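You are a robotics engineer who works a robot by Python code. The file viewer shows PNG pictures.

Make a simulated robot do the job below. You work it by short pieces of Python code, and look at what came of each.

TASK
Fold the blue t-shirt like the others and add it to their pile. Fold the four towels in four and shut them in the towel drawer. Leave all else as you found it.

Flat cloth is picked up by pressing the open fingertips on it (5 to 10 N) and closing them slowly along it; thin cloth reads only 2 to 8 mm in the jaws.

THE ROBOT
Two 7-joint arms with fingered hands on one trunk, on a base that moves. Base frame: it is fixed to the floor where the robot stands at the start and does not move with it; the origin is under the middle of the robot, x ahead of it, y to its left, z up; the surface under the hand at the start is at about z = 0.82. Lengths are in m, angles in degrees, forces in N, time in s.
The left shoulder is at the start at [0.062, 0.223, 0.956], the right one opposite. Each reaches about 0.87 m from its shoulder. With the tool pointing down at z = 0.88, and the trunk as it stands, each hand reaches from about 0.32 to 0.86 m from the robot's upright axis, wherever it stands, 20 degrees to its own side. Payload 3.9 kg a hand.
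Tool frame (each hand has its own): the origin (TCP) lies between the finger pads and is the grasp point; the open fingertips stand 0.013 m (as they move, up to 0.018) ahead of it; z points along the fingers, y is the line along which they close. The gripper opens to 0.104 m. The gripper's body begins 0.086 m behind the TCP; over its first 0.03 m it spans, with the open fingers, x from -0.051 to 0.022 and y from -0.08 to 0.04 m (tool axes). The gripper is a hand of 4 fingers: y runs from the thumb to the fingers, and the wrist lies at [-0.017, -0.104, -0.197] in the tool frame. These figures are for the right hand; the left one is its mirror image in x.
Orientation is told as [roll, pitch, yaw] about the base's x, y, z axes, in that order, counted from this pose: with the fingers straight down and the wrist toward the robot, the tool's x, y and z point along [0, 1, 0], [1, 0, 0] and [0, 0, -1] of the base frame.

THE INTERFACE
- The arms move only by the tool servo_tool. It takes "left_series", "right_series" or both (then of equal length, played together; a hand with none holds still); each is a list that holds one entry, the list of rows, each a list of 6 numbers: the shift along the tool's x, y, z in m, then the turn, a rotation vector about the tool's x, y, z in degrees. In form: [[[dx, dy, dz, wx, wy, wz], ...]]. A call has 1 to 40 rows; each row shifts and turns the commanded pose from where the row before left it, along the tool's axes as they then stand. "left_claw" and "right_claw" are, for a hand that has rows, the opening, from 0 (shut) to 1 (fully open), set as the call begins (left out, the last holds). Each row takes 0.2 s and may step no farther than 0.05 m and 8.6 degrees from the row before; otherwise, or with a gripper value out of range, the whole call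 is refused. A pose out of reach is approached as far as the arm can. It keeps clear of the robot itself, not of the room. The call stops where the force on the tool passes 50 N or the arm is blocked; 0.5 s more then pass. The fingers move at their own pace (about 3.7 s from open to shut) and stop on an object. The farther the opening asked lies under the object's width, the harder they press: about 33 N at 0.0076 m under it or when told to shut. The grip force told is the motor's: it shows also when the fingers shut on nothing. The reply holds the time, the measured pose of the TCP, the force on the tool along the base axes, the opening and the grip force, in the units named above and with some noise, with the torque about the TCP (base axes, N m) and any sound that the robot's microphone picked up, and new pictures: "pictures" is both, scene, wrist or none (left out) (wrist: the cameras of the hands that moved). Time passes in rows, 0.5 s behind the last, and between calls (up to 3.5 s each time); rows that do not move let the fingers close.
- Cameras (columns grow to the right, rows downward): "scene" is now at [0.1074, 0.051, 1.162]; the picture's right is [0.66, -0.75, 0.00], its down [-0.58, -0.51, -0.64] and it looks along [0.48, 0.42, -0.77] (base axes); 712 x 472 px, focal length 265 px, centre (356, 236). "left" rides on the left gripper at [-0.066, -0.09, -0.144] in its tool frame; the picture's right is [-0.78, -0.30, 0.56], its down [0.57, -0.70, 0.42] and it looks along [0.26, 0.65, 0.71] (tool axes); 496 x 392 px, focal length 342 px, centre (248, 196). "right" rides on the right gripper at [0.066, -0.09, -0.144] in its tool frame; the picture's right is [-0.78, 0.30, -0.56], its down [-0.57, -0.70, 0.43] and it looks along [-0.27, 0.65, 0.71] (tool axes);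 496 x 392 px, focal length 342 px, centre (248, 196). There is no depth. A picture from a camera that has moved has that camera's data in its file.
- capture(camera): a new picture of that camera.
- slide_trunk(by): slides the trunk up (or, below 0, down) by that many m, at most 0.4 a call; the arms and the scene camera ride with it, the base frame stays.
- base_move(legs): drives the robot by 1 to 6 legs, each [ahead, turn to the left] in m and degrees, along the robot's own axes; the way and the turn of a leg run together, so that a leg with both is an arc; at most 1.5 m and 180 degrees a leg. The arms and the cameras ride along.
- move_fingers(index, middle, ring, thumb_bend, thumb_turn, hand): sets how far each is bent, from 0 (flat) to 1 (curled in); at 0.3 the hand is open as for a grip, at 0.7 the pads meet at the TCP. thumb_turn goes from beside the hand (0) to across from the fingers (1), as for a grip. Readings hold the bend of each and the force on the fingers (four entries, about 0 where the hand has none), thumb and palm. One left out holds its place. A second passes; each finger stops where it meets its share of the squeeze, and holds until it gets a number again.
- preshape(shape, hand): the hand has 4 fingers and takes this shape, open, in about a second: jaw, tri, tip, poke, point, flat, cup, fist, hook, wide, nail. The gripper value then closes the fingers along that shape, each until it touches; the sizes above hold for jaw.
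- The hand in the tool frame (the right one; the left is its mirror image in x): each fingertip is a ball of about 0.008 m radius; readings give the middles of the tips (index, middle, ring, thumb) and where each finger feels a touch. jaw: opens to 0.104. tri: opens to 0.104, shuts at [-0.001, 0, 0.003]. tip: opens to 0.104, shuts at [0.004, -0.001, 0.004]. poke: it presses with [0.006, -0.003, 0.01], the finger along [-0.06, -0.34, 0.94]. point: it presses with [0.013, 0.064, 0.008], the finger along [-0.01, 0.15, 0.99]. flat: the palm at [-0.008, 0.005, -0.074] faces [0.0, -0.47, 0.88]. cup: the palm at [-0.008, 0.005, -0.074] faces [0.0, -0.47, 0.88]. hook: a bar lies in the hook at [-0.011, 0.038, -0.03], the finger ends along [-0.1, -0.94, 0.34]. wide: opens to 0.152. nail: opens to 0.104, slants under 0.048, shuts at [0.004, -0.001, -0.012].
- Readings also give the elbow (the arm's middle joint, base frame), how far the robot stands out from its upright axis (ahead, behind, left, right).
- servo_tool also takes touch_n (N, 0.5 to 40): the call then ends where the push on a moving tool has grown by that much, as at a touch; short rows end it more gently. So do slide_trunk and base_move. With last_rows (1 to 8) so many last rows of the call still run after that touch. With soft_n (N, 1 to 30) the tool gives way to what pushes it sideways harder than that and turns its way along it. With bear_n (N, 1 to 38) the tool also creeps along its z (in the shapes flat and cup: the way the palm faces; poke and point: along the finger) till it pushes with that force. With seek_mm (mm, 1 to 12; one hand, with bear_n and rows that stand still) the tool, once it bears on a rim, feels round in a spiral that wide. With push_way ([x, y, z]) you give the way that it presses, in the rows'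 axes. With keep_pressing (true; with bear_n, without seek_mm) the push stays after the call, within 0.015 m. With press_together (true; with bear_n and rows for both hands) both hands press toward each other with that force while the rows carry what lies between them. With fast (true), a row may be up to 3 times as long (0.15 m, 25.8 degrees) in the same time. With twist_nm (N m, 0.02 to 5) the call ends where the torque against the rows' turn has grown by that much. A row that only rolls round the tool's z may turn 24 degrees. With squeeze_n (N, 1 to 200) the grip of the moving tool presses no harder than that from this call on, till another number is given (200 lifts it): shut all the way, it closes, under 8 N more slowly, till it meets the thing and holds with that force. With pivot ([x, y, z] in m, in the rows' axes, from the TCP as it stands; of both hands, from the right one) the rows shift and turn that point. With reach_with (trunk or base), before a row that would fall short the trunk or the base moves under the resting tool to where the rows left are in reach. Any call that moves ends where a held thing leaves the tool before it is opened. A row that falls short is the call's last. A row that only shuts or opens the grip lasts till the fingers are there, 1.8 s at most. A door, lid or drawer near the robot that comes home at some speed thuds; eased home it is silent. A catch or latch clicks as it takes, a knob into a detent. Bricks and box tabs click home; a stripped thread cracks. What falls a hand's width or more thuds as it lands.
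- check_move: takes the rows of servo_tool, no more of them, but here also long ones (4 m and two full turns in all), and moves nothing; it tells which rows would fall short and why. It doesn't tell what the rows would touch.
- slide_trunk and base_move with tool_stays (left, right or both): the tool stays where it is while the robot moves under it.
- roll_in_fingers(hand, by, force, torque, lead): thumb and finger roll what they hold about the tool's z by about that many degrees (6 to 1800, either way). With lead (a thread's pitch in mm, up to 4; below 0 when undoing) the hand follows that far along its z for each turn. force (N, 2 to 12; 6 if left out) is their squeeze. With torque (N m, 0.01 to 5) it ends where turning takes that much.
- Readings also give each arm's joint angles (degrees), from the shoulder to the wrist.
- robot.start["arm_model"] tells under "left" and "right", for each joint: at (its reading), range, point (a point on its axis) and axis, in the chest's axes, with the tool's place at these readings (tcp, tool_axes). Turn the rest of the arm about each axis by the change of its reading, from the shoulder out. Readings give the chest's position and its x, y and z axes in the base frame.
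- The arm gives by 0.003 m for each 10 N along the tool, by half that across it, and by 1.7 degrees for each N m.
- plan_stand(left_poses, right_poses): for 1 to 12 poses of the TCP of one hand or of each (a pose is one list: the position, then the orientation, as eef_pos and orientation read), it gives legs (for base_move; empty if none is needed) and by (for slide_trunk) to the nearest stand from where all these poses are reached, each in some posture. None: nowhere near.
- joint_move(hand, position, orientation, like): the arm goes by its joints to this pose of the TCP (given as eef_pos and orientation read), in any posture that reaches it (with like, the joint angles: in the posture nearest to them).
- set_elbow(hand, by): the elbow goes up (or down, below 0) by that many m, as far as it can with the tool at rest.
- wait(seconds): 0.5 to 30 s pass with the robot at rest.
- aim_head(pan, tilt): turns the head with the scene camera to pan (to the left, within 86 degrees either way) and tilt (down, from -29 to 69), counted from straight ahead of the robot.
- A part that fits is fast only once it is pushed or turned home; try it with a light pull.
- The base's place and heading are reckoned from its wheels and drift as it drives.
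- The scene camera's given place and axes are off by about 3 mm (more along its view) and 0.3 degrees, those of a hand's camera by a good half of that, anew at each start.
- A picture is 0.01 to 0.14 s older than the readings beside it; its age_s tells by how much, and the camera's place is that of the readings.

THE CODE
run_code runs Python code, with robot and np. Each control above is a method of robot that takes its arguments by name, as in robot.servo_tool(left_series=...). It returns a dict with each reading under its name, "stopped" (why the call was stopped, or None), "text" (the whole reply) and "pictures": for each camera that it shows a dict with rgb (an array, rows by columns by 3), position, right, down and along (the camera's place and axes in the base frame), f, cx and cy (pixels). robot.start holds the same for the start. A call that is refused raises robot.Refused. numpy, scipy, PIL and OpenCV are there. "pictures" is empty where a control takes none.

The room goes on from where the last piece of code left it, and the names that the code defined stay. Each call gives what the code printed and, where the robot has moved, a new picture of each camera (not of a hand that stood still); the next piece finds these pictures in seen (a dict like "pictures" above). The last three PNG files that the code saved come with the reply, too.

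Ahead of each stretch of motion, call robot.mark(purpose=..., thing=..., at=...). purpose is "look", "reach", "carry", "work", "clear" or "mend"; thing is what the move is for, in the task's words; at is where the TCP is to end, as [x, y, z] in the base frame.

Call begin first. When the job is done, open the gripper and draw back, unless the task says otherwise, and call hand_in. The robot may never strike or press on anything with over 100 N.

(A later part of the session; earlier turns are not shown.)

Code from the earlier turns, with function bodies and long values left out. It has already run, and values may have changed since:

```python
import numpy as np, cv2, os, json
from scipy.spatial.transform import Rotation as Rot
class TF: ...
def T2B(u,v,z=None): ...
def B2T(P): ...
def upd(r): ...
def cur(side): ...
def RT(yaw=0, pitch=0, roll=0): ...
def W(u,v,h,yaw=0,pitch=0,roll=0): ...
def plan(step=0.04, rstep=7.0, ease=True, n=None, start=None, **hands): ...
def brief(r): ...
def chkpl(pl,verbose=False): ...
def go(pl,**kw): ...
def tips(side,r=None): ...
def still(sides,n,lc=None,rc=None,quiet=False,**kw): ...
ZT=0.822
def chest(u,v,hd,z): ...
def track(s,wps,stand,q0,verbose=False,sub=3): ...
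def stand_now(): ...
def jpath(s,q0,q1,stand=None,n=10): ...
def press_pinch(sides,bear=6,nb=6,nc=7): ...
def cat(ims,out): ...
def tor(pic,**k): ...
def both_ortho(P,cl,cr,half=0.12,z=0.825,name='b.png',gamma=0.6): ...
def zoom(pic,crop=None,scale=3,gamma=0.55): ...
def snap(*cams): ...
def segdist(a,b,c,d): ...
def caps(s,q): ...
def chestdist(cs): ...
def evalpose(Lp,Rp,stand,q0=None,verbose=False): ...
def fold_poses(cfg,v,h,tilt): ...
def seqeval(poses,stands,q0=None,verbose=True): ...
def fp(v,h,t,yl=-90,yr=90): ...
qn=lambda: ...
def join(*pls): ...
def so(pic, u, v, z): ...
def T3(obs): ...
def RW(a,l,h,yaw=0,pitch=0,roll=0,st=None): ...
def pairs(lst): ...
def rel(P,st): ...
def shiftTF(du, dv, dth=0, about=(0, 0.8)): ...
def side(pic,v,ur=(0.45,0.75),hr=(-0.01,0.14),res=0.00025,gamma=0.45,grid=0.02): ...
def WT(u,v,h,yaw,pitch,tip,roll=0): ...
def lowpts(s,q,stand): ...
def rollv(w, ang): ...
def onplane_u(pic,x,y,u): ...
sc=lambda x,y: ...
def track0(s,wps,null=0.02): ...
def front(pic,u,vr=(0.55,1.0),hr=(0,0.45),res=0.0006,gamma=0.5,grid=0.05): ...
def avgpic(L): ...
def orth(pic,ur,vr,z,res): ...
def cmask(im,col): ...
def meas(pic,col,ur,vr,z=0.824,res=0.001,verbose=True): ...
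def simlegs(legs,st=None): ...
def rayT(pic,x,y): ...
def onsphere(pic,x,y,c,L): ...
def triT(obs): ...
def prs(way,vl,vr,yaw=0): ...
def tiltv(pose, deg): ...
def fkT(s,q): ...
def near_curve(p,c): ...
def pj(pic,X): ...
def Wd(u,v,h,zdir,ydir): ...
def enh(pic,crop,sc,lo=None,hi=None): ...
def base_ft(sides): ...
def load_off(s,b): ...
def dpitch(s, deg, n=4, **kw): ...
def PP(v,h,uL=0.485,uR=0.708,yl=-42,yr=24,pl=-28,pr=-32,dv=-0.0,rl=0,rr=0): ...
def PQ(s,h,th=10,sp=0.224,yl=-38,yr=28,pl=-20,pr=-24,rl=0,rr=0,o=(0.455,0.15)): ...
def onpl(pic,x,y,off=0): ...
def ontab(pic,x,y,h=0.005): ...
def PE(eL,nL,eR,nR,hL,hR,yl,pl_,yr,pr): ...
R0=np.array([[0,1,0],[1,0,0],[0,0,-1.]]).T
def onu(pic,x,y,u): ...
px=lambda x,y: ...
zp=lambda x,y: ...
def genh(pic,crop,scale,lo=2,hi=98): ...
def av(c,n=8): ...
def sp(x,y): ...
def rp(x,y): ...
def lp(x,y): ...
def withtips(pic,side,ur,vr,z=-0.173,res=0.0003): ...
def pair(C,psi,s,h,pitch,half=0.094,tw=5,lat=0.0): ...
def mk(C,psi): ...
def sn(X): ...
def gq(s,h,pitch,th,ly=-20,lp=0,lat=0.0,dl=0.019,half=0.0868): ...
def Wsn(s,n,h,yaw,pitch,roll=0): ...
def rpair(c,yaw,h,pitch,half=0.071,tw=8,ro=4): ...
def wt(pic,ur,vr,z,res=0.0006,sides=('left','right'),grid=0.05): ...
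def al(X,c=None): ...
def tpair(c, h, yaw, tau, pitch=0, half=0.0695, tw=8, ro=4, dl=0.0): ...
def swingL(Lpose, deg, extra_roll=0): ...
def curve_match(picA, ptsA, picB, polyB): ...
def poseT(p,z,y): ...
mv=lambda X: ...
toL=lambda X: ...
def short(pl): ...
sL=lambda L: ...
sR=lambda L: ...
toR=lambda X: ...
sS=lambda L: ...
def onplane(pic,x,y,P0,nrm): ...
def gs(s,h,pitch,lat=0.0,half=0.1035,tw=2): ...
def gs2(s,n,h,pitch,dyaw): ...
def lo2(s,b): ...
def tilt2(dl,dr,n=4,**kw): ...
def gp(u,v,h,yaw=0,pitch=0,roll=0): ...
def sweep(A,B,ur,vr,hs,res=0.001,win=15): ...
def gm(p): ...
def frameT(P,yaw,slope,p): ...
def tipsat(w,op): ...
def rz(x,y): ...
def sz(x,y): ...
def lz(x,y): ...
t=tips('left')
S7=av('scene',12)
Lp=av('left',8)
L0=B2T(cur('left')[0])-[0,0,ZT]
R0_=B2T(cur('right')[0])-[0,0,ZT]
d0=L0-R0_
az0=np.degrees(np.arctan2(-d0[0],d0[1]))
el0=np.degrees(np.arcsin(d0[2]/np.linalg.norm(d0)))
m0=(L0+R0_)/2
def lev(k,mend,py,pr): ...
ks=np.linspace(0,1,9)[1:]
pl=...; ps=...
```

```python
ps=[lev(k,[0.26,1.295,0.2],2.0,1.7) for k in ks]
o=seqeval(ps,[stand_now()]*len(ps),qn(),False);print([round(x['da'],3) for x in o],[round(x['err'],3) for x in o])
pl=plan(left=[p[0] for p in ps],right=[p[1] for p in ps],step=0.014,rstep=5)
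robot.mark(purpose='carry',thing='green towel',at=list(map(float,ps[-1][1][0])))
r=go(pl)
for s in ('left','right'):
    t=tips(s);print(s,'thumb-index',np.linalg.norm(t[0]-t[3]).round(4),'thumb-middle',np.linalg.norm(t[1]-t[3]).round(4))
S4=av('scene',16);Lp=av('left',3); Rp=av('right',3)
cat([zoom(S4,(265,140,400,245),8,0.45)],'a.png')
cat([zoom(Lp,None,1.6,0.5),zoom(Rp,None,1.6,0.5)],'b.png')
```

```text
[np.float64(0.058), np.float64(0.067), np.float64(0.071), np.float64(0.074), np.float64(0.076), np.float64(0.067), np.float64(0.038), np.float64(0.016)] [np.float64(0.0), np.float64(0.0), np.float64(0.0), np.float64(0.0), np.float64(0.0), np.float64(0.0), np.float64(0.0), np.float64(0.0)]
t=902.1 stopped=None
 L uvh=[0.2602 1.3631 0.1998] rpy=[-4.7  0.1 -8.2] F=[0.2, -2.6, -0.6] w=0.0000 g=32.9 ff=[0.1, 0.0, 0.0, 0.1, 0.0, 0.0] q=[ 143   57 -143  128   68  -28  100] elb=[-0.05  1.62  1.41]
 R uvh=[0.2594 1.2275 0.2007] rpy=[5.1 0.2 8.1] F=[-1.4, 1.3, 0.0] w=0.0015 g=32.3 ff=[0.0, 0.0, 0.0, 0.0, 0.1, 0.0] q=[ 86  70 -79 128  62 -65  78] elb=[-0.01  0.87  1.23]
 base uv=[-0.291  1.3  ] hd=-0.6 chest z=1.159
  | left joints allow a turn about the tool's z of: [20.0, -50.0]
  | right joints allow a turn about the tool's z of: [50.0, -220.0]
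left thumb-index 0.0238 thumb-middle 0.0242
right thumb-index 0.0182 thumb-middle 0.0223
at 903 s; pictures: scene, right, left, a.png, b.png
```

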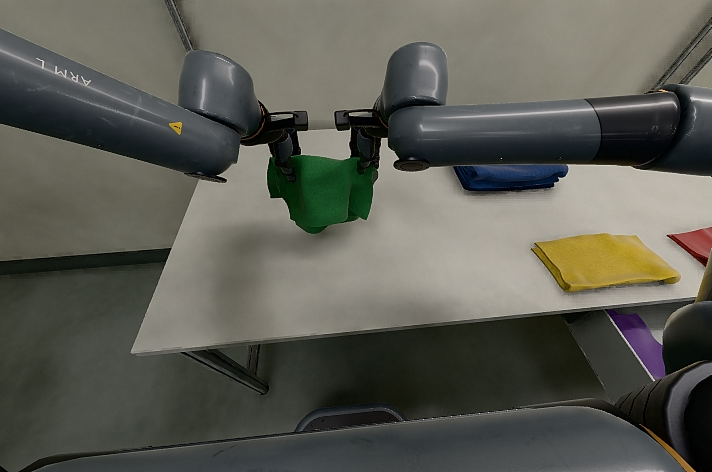

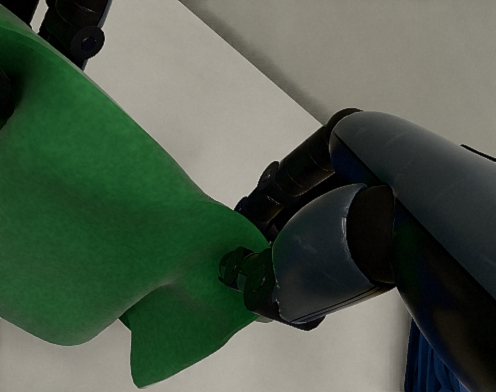

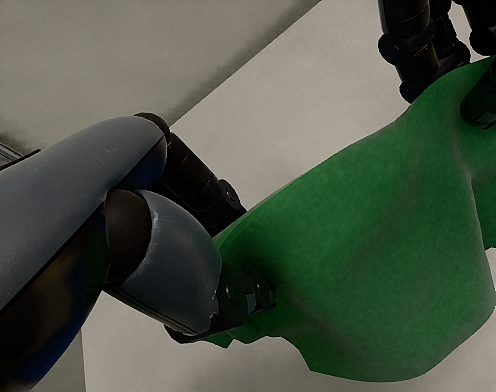

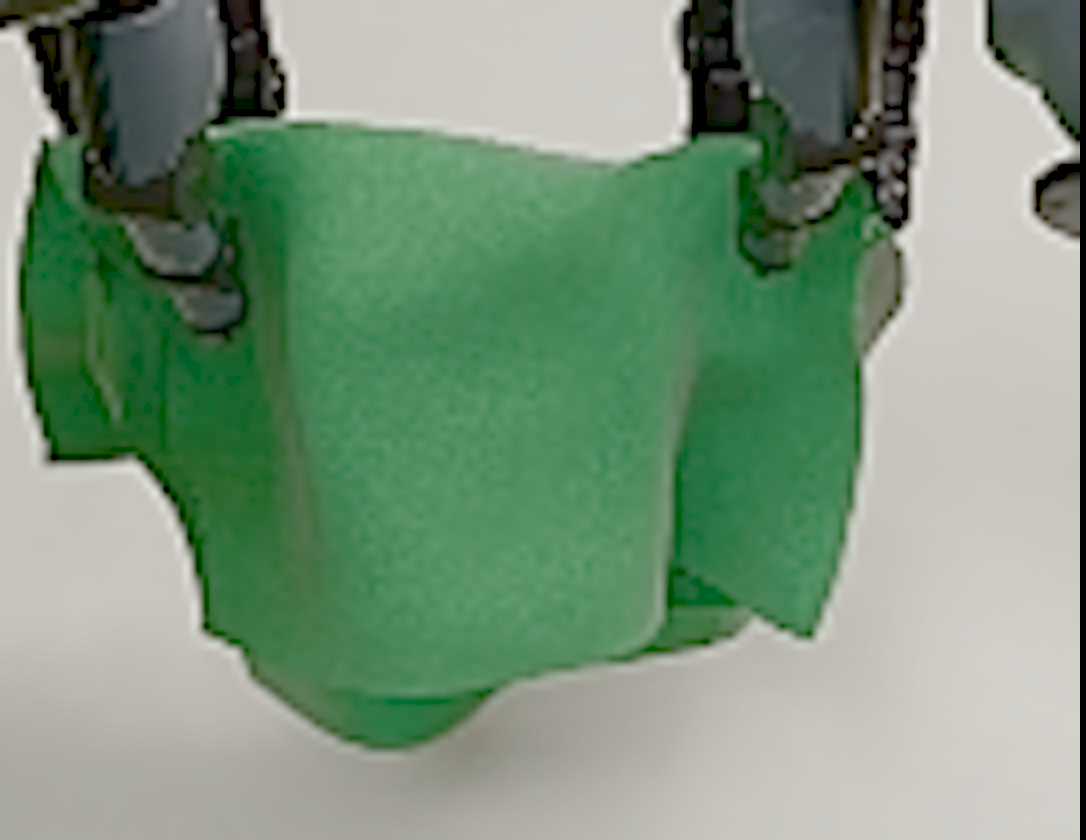

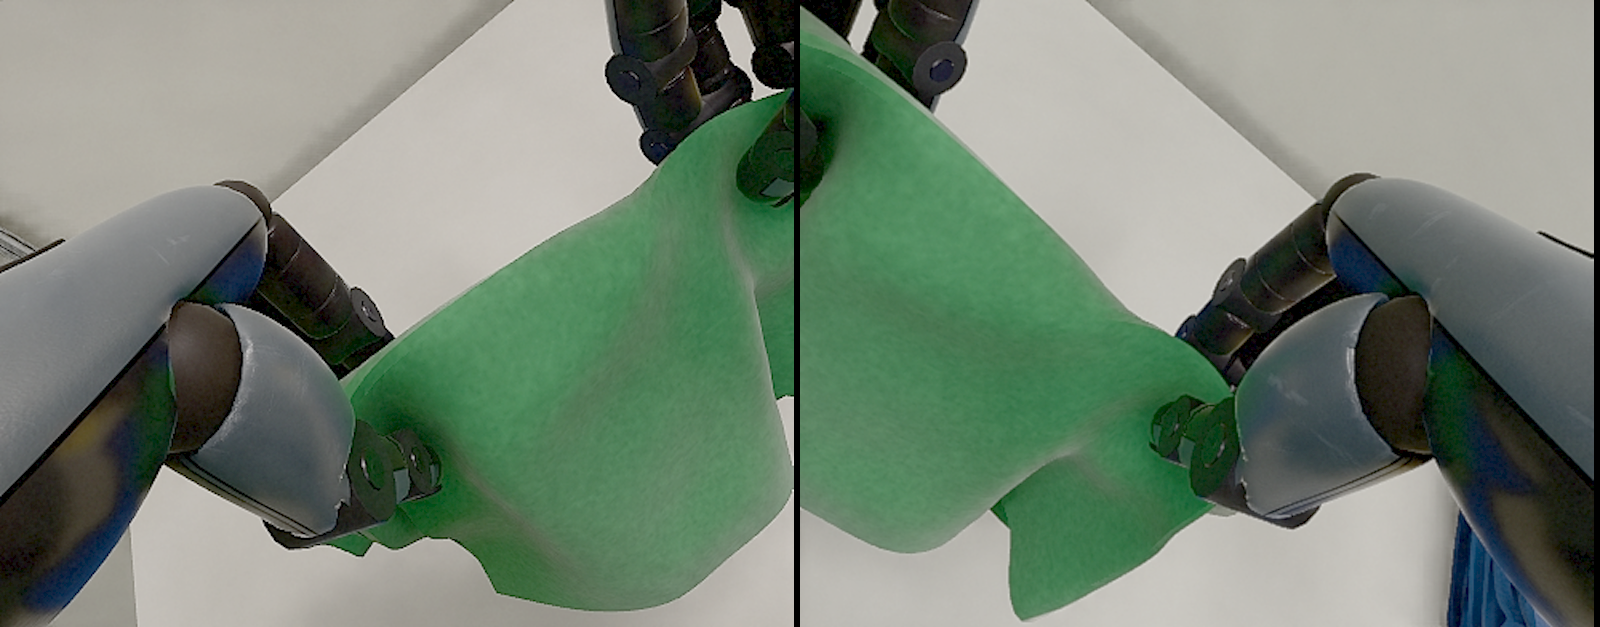

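```python
S4=av('scene',24);Lp=av('left',16); Rp=av('right',16)
S4c=dict(S4);S4c['cx']=S4['cx']-4.5;S4c['cy']=S4['cy']-2.5
cat([zoom(S4,(258,145,388,245),8,0.4)],'a.png')
cat([zoom(Lp,(150,270,400,392),5,0.35)],'b.png')
cat([zoom(Rp,(0,230,300,392),4.5,0.35)],'c.png')
for s in ('left','right'):
    for t in tips(s): print(s,(t-[0,0,ZT]).round(3),((pj(S4c,t-[0,0,ZT])-[258,145]+0.5)*8).round(1))
```

```text
left [0.266 1.354 0.195] [332.8 230.1]
left [0.27  1.372 0.191] [265.9 237.4]
left [0.265 1.392 0.197] [180.6 234.1]
left [0.247 1.369 0.197] [271.5 279.1]
right [0.272 1.238 0.196] [790.8 183.6]
right [0.275 1.219 0.193] [859.5 181.4]
right [0.266 1.198 0.198] [945.9 183.1]
right [0.256 1.23  0.2  ] [827.7 209.3]
at 903 s; pictures: a.png, b.png, c.png
```

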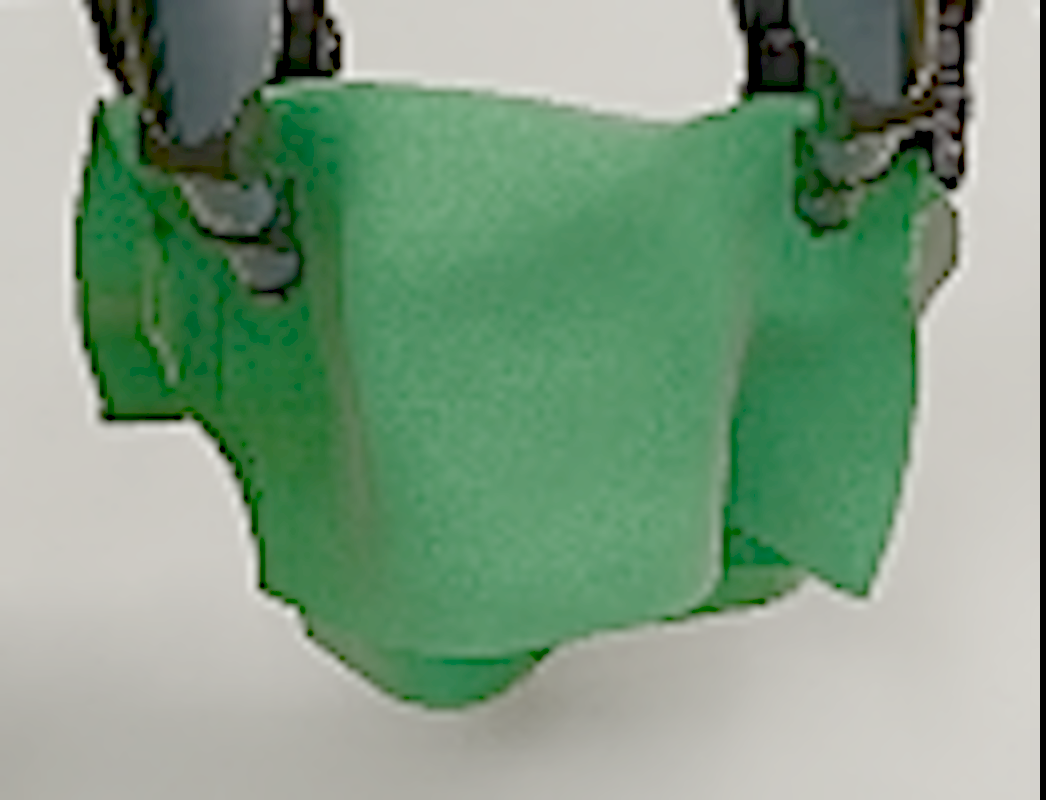

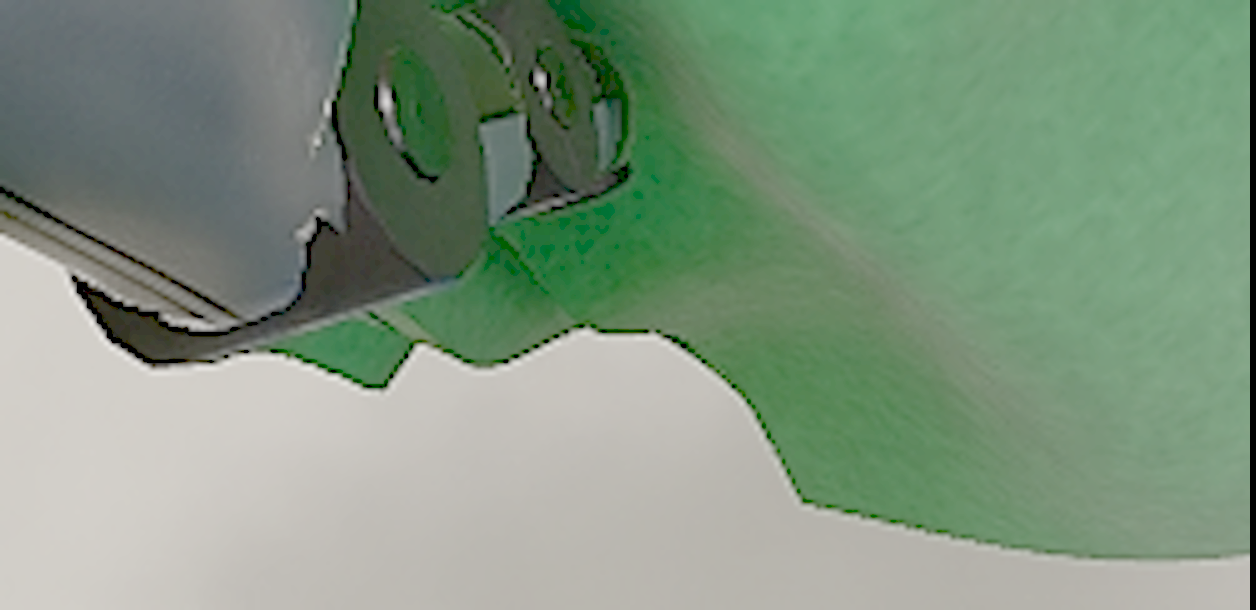

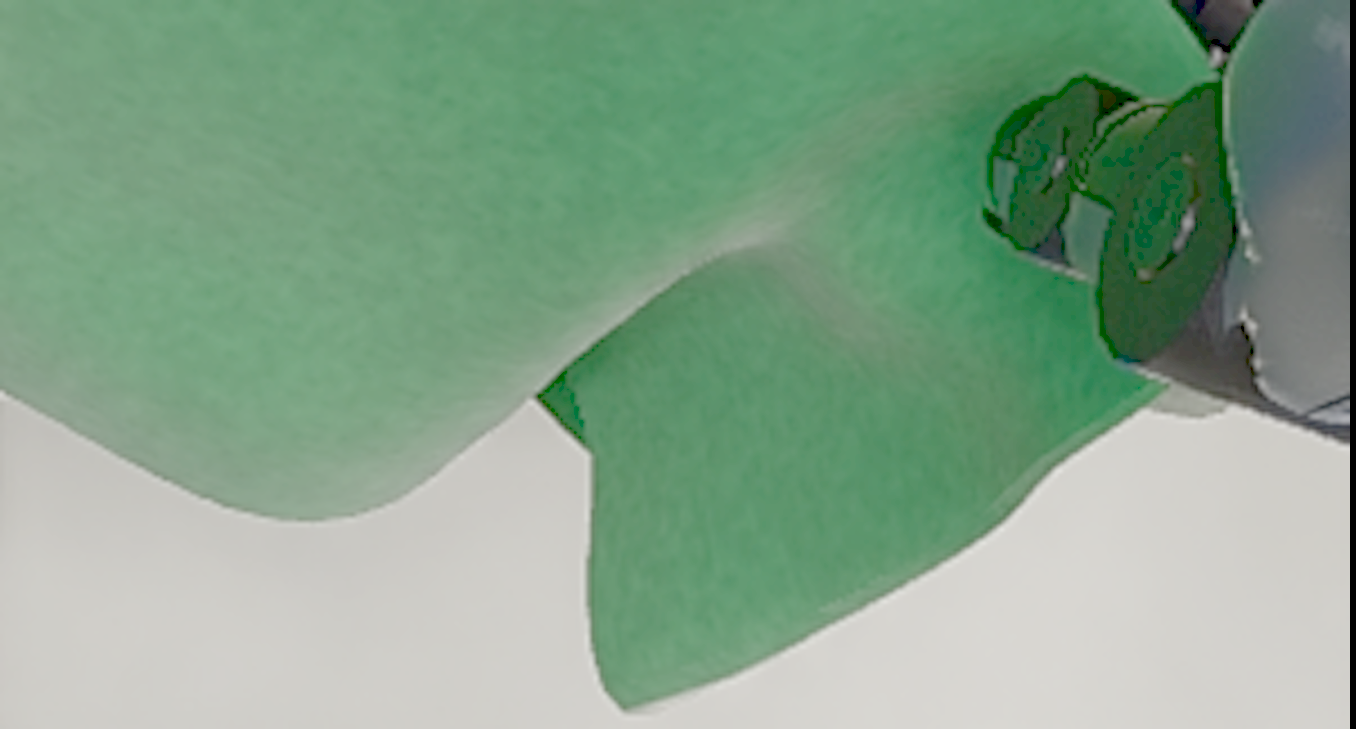

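```python
def sz(x,y): return (S4c,258+x/8-0.5,145+y/8-0.5)
def lz(x,y): return (Lp,150+x/5-0.5,270+y/5-0.5)
def rz(x,y): return (Rp,x/4.5-0.5,230+y/4.5-0.5)
print('near corner',triT([sz(262,588),lz(803,500)]))
print('left corner',triT([sz(103,418),lz(380,388)]))
print('inner bump',triT([sz(176,385),lz(485,366)]))
print('right corner',triT([sz(866,597),rz(627,710)]))
polyL=[lz(*p)[1:] for p in [(803,500),(950,537),(1100,557),(1250,553)]]+[(430,372),(460,350),(490,315)]
print(curve_match(S4c,[sz(*p)[1:] for p in [(330,625),(420,655),(520,650),(620,632),(700,605)]],Lp,polyL))
for u in (0.22,0.24,0.26,0.28): print(u,onu(*sz(445,708),u),onu(*sz(305,632),u),onu(*sz(790,590),u),onu(*sz(103,100),u))
```

```text
near corner (array([0.2289, 1.3876, 0.1045]), [0.0007, 0.0007])
left corner (array([0.2622, 1.4238, 0.1393]), [0.0008, 0.0008])
inner bump (array([0.2439, 1.3974, 0.1664]), [0.0007, 0.0007])
right corner (array([0.2022, 1.2239, 0.1128]), [0.0002, 0.0002])
[[0.2101 1.3672 0.1082]
 [0.1946 1.3428 0.1115]
 [0.1892 1.3165 0.1169]
 [0.1928 1.2902 0.117 ]
 [0.1955 1.275  0.1198]]
0.22 [0.22   1.3424 0.0565] [0.22   1.3765 0.0948] [0.22   1.2421 0.0975] [0.22   1.3898 0.2698]
0.24 [0.24   1.3451 0.0314] [0.24   1.381  0.0716] [0.24   1.2396 0.0745] [0.24   1.3949 0.2557]
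0.26 [0.26   1.3478 0.0063] [0.26   1.3854 0.0485] [0.26   1.2371 0.0515] [0.26   1.4001 0.2416]
0.28 [ 0.28    1.3505 -0.0188] [0.28   1.3899 0.0254] [0.28   1.2346 0.0285] [0.28   1.4052 0.2275]
at 903 s; pictures: none, as the robot has not moved
```

```python
def gq(u,v,h,pitch,half=0.0665,tw=8,ro=6,yaw=0):
    Rm=Rot.from_euler('xyz',[0,pitch,yaw],degrees=True).as_matrix();out=[]
    for sgn in (1,-1):
        P=np.array([u,v,h])+Rm@np.array([0,sgn*half,0])
        out.append((np.array(T2B(P[0],P[1],ZT+P[2])),Rot.from_euler('z',TF.th).as_matrix()@Rm@Rot.from_euler('xyz',[-sgn*ro,0,-sgn*tw],degrees=True).as_matrix()@R0))
    return tuple(out)
print(np.abs(gq(0,0,0,0)[0][1]-RT(-8,0,-6)).max())
for bu in (-0.56,-0.60):
  for cz in (1.16,1.08):
    ps=[gq(bu+0.55,1.295,0.2,0),gq(-0.05,1.295,0.12,10),gq(-0.04,1.295,0.05,25),gq(0.01,1.295,0.04,35),gq(0.06,1.295,0.032,35)]
    ps+=[(W(-0.02,1.39,0.12,-5,-10,0),ps[-1][1]),(W(-0.08,1.385,0.04,0,-55,0),ps[-1][1]),(W(-0.018,1.38,0.01,0,-60,0),ps[-1][1])]
    o=seqeval(ps,[(bu,1.30,0,cz)]*len(ps),qn(),False)
    print(bu,cz,'err',[round(float(x['err']),3) for x in o],'mg',[round(x['mg']) for x in o],'dc',round(min(x['dc'] for x in o),3),'da',round(min(x['da'] for x in o),3))
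```

```text
1.1102230246251565e-16
-0.56 1.16 err [0.0, 0.0, 0.0, 0.0, 0.0, 0.0, 0.0, 0.0] mg [15, 14, 30, 45, 43, 11, 29, 42] dc 0.067 da 0.018
-0.56 1.08 err [0.0, 0.0, 0.0, 0.0, 0.0, 0.0, 0.0, 0.0] mg [18, 13, 27, 39, 38, 7, 16, 33] dc 0.071 da 0.018
-0.6 1.16 err [0.0, 0.0, 0.0, 0.0, 0.0, 0.0, 0.0, 0.0] mg [15, 22, 39, 44, 41, 18, 34, 40] dc 0.066 da 0.018
-0.6 1.08 err [0.0, 0.0, 0.0, 0.0, 0.0, 0.0, 0.0, 0.0] mg [18, 22, 37, 38, 36, 15, 21, 35] dc 0.07 da 0.018
at 903 s; pictures: none, as the robot has not moved
```

```python
e=gq(0.05,1.295,0.034,35)
robot.mark(purpose='mend',thing='green towel',at=list(map(float,e[1][0])))
r=upd(robot.base_move(legs=[[-0.31,0]]));brief(r)
vm=(B2T(cur('left')[0])[1]+B2T(cur('right')[0])[1])/2
ps=[gq(-0.058,vm,0.125,10),gq(-0.04,vm,0.06,24),gq(0.0,vm,0.042,33),gq(0.04,vm,0.036,35)]
pl=plan(left=[p[0] for p in ps],right=[p[1] for p in ps],step=0.018,rstep=5)
S=av('scene',6)
cat([zoom(S,(200,100,520,340),3.3,0.5)],'a.png')
print(len(pl['left']),short(pl))
for x,y in [(200,268),(520,245)]: print(ontab(S,x,y,0))
```

```text
t=904.5 stopped=None
 L uvh=[-0.0616  1.3685  0.2021] rpy=[-4.7 -0.3 -8. ] F=[-0.2, -2.2, 0.0] w=0.0000 g=32.9 ff=[0.1, 0.0, 0.0, 0.0, 0.1, 0.0] q=[ 143   57 -143  128   68  -28  100] elb=[-0.37  1.62  1.41]
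 R uvh=[-0.0615  1.2336  0.2028] rpy=[ 5.  -0.1  8.3] F=[-1.3, 0.7, 0.2] w=0.0015 g=33.0 ff=[0.0, 0.1, 0.0, 0.0, 0.0, 0.0] q=[ 86  70 -79 128  62 -65  78] elb=[-0.32  0.88  1.23]
 base uv=[-0.612  1.307] hd=-0.4 chest z=1.159
15 ok
[-0.127   1.6332  0.    ]
[-0.1322  0.8441  0.    ]
at 905 s; pictures: scene, right, left, a.png
```

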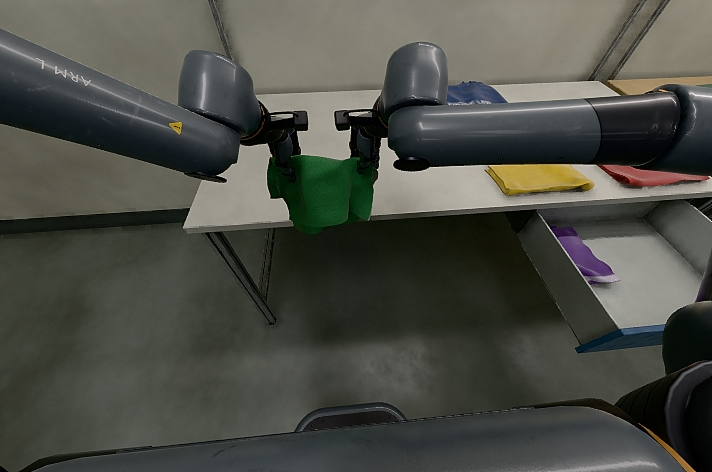

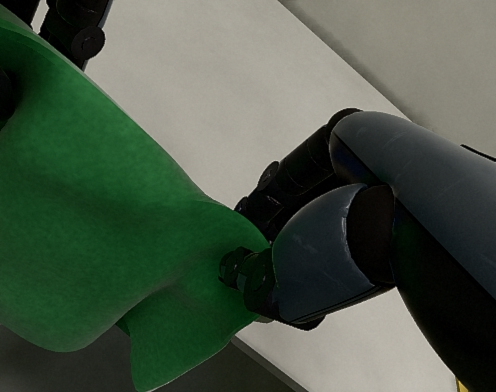

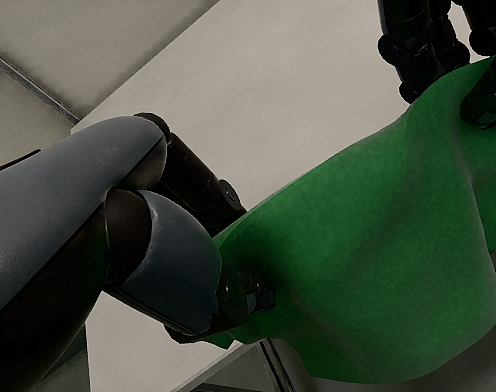

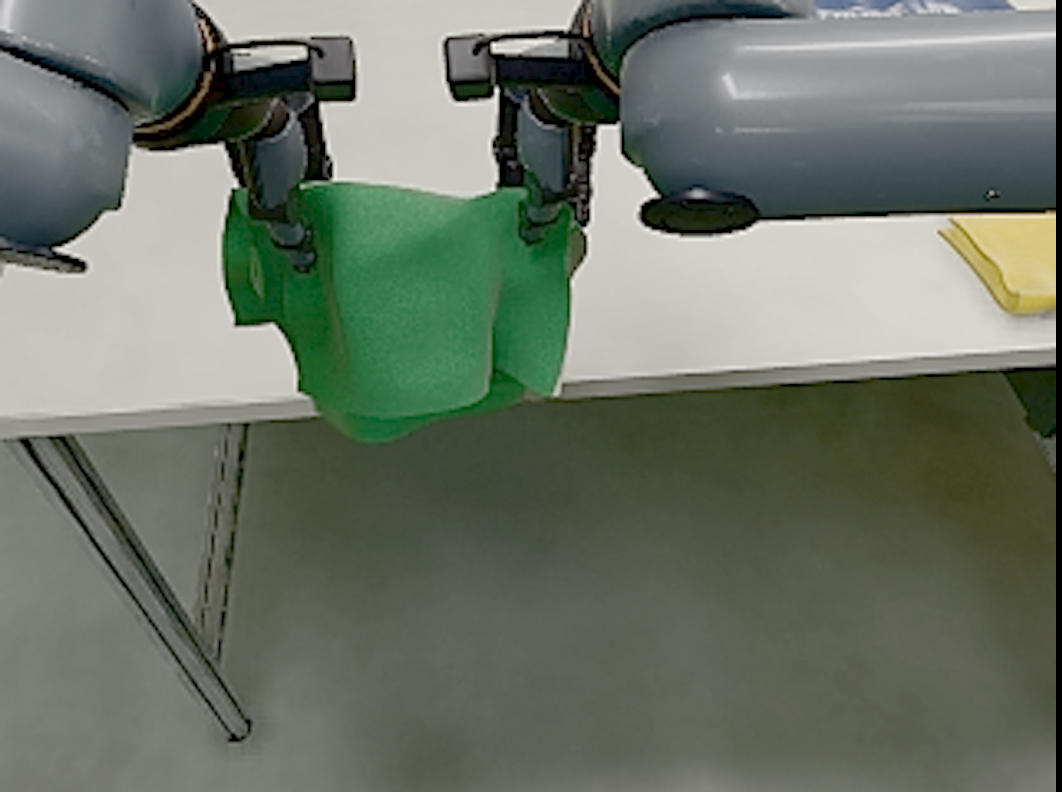

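```python
Lp=av('left',3);Rp=av('right',3)
eu=[ontab(Lp,262,338,0)[0],ontab(Lp,184,391,0)[0],ontab(Rp,236,336,0)[0],ontab(Rp,309,391,0)[0]];print(eu)
assert abs(np.mean(eu))<0.015
r=go(pl)
S=av('scene',12);Lp=av('left',6);Rp=av('right',6)
cat([zoom(S,(265,160,405,260),7.5,0.45)],'a.png')
cat([zoom(Lp,None,1.6,0.45),zoom(Rp,None,1.6,0.45)],'b.png')
```

```text
[np.float64(-0.009), np.float64(-0.0042), np.float64(-0.007), np.float64(-0.0065)]
t=910.1 stopped=None
 L uvh=[0.042  1.3672 0.0326] rpy=[-11.5  35.   -9.9] F=[-0.3, -2.4, 0.2] w=0.0000 g=33.0 ff=[0.1, 0.1, 0.0, 0.1, 0.0, 0.1] q=[  91   30 -103   56  120  -62   33] elb=[-0.23  1.55  1.19]
 R uvh=[0.0424 1.2358 0.0341] rpy=[12.  35.1  9.9] F=[-1.5, 1.7, 0.2] w=0.0012 g=32.9 ff=[0.0, 0.0, 0.0, 0.0, 0.1, 0.0] q=[ 79  30 -79  56  96 -73  36] elb=[-0.24  1.03  1.14]
 base uv=[-0.612  1.307] hd=-0.4 chest z=1.159
  | left joints allow a turn about the tool's z of: [40.0, -30.0]
  | right joints allow a turn about the tool's z of: [30.0, -40.0]
at 911 s; pictures: scene, right, left, a.png, b.png
```

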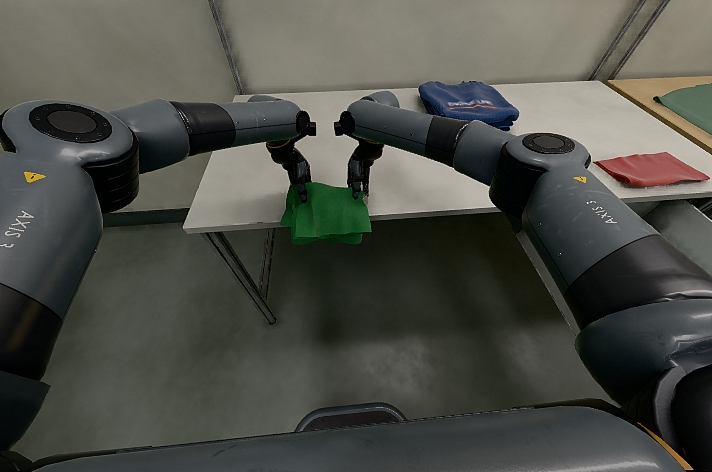

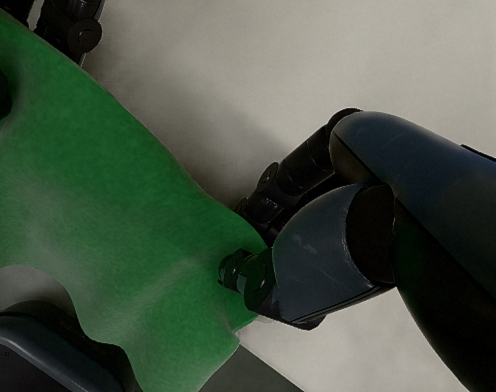

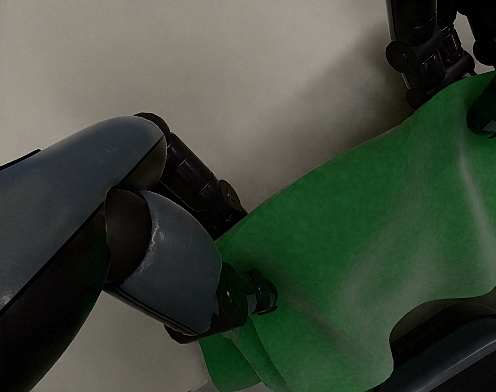

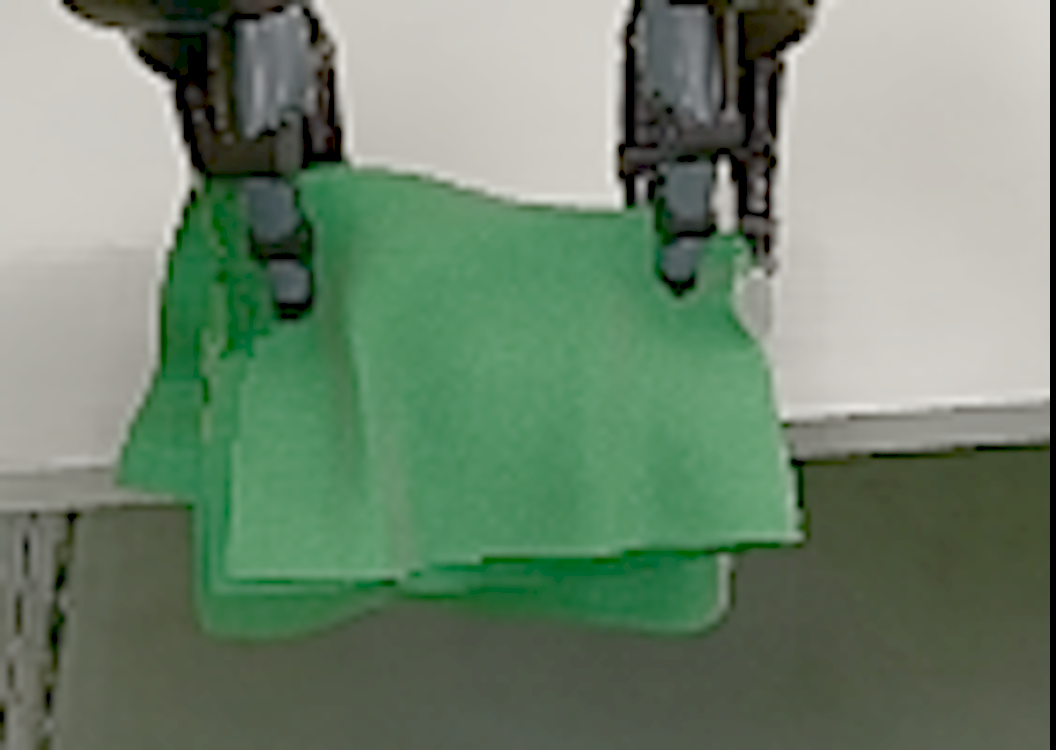

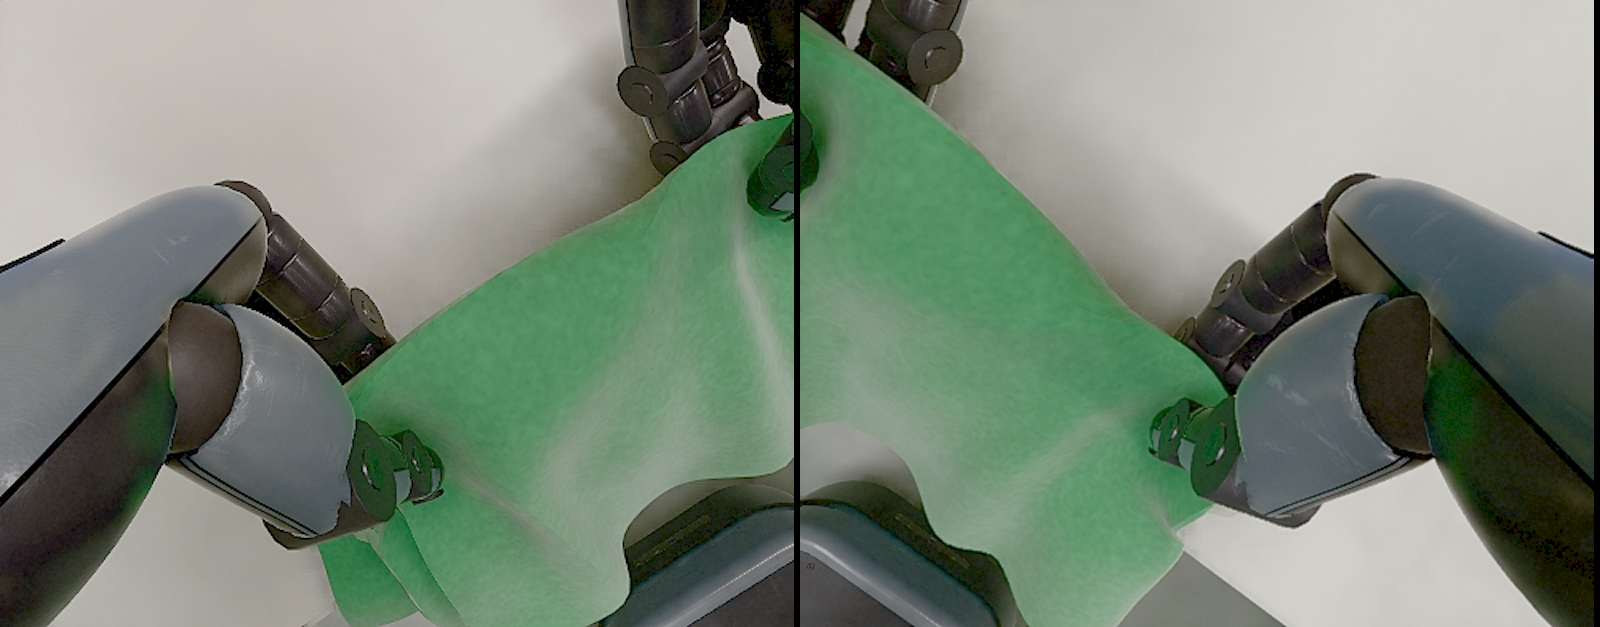

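```python
Lw=[W(0.058,1.374,0.075,-9,28,-10),W(0.03,1.39,0.12,-6,2,-6),W(-0.06,1.39,0.10,-3,-32,-2),W(-0.12,1.385,0.035,0,-60,0)]
o=seqeval([(w,cur('right')) for w in Lw],[stand_now()]*4,qn())
pl=plan(left=Lw,step=0.025,rstep=7);print(len(pl['left']),short(pl))
if chkpl(pl):
    robot.mark(purpose='mend',thing='green towel',at=list(map(float,Lw[-1][0])))
    r=still(['left'],3,lc=0.42,quiet=True)
    r=go(plan(left=Lw,step=0.025,rstep=7))
    S=av('scene',12);Lp=av('left',8);Rp=av('right',6)
    cat([zoom(S,(265,160,405,280),7,0.45)],'a.png')
    cat([zoom(Lp,None,2.2,0.4)],'b.png')
```

```text
(np.float64(-0.610173018915338), np.float64(1.301175667381688), np.float64(-0.35275710291423756), np.float64(1.1589)) err 0.000 mg 41 chest 0.068 arms 0.035 {'left': [82, 38, -80, 67, 94, -69, 41], 'right': [78, 30, -77, 56, 95, -74, 36]}
(np.float64(-0.610173018915338), np.float64(1.301175667381688), np.float64(-0.35275710291423756), np.float64(1.1589)) err 0.000 mg 36 chest 0.068 arms 0.079 {'left': [80, 61, -84, 108, 58, -55, 72], 'right': [78, 29, -76, 56, 94, -74, 36]}
(np.float64(-0.610173018915338), np.float64(1.301175667381688), np.float64(-0.35275710291423756), np.float64(1.1589)) err 0.000 mg 15 chest 0.068 arms 0.136 {'left': [37, 61, -69, 129, -17, -69, 94], 'right': [77, 29, -75, 56, 93, -75, 36]}
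(np.float64(-0.610173018915338), np.float64(1.301175667381688), np.float64(-0.35275710291423756), np.float64(1.1589)) err 0.000 mg 35 chest 0.068 arms 0.158 {'left': [9, 45, -65, 109, -79, -69, 113], 'right': [77, 29, -74, 56, 92, -75, 36]}
17 ok
t=916.0 stopped=None
 L uvh=[-0.1204  1.3841  0.0346] rpy=[ -0.1 -60.4   0.2] F=[0.2, -0.7, 0.3] w=0.0438 g=0.1 ff=[0.0, 0.1, 0.0, 0.0, 0.0, 0.1] q=[  60   46 -120  112  -46 -106  132] elb=[-0.3   1.67  1.07]
 R uvh=[0.0424 1.2346 0.0339] rpy=[11.7 35.   9.8] F=[-0.9, -0.8, -0.3] w=0.0009 g=32.8 ff=[0.0, 0.0, 0.0, 0.1, 0.0, 0.1] q=[ 79  30 -79  56  96 -73  36] elb=[-0.24  1.03  1.14]
 base uv=[-0.612  1.307] hd=-0.4 chest z=1.160
  | left joints allow a turn about the tool's z of: [200.0, -120.0]
at 916 s; pictures: scene, left, a.png, b.png
```

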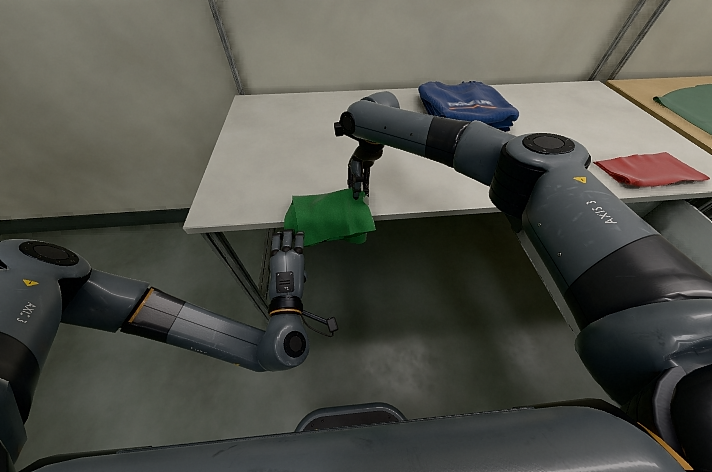

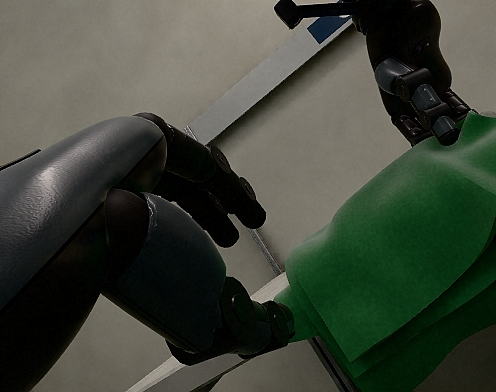

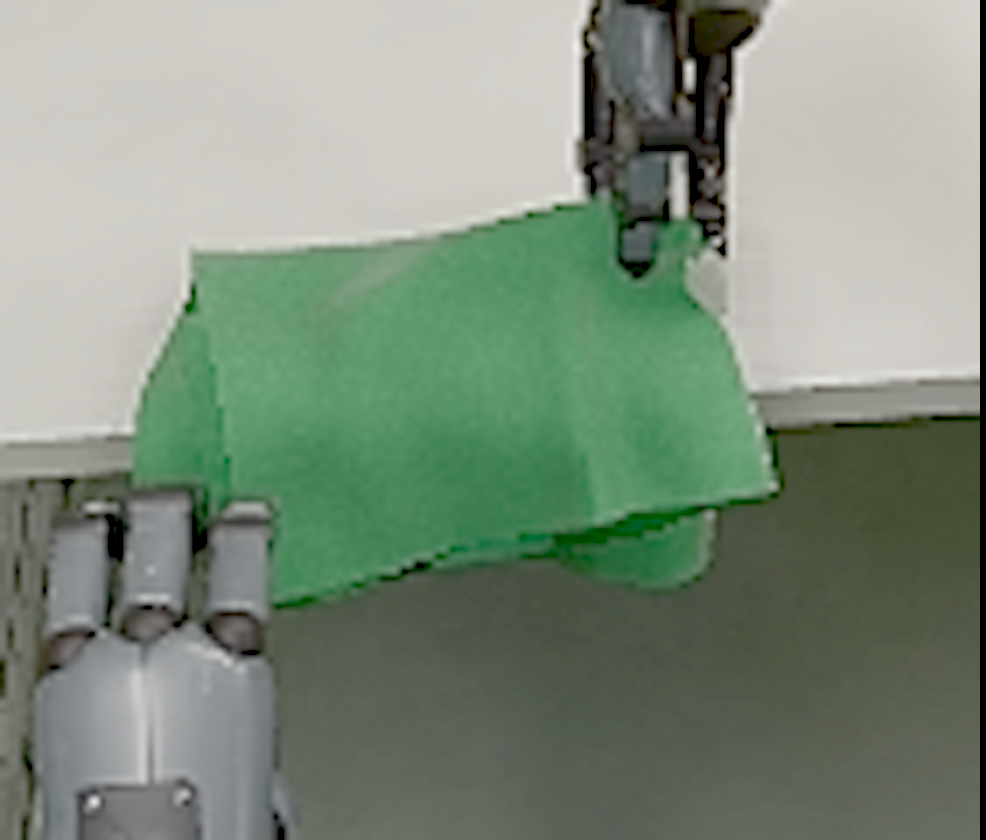

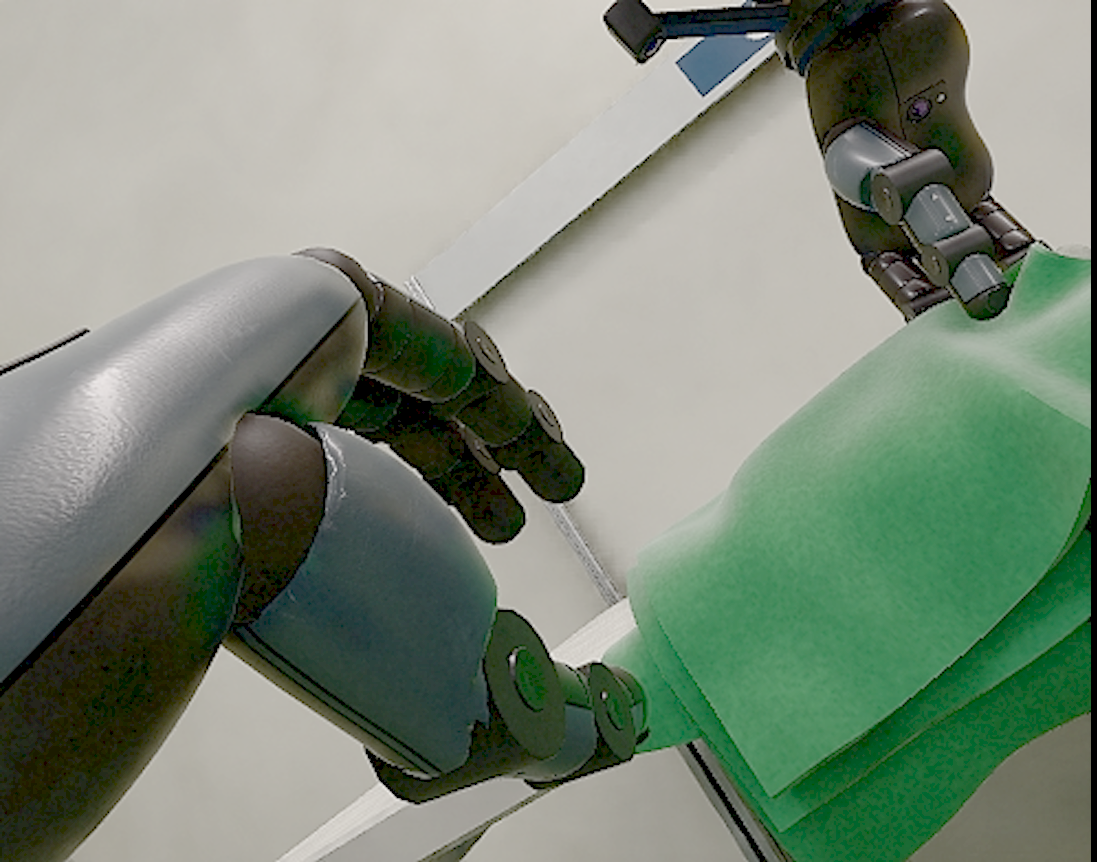

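```python
S=av('scene',20);Lp=av('left',20);Rp=av('right',10)
Sc=dict(S);Sc['cx']=S['cx']-4.5;Sc['cy']=S['cy']-2.5
cat([zoom(Lp,(270,200,496,392),4.5,0.35)],'a.png')
cat([zoom(Rp,None,2,0.4)],'b.png')
def sz(x,y): return (Sc,265+x/7-0.5,160+y/7-0.5)
polyL=[(350.5,362),(385,336),(420,308),(455,279),(483,247),(495,222)]
print(curve_match(Sc,[sz(*p)[1:] for p in [(275,603),(330,592),(400,570),(450,550),(520,537)]],Lp,polyL))
polyL=[(350.5,362),(335,340),(318,314),(303,287),(291,272),(287,263)]
print(curve_match(Sc,[sz(*p)[1:] for p in [(232,495),(228,440),(218,380),(200,315)]],Lp,polyL))
for u in (-0.02,-0.035,-0.05,-0.065): print(u,onu(Lp,350.5,362,u),onu(Lp,355,378.6,u),onu(Lp,365,392,u),pj(Sc,onu(Lp,350.5,362,u)))
```

```text
[[-0.0563  1.3853 -0.0482]
 [-0.0551  1.3639 -0.0454]
 [-0.0492  1.3358 -0.0422]
 [-0.0426  1.316  -0.0404]
 [-0.0451  1.2884 -0.0321]]
[[-0.0039  1.403  -0.044 ]
 [-0.0352  1.3924  0.0259]
 [-0.0051  1.3993  0.0251]
 [ 0.0289  1.4083  0.0255]]
-0.02 [-0.02    1.3973 -0.0604] [-0.02    1.4013 -0.0718] [-0.02    1.4004 -0.0829] [300.37474842 238.08123278]
-0.035 [-0.035   1.3928 -0.0554] [-0.035   1.3966 -0.0663] [-0.035   1.3958 -0.0767] [301.58247774 241.15418949]
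-0.05 [-0.05    1.3883 -0.0505] [-0.05    1.3919 -0.0607] [-0.05    1.3911 -0.0705] [302.83809221 244.35677641]
-0.065 [-0.065   1.3839 -0.0455] [-0.065   1.3872 -0.0551] [-0.065   1.3865 -0.0643] [304.09609624 247.65529714]
at 916 s; pictures: a.png, b.png
```

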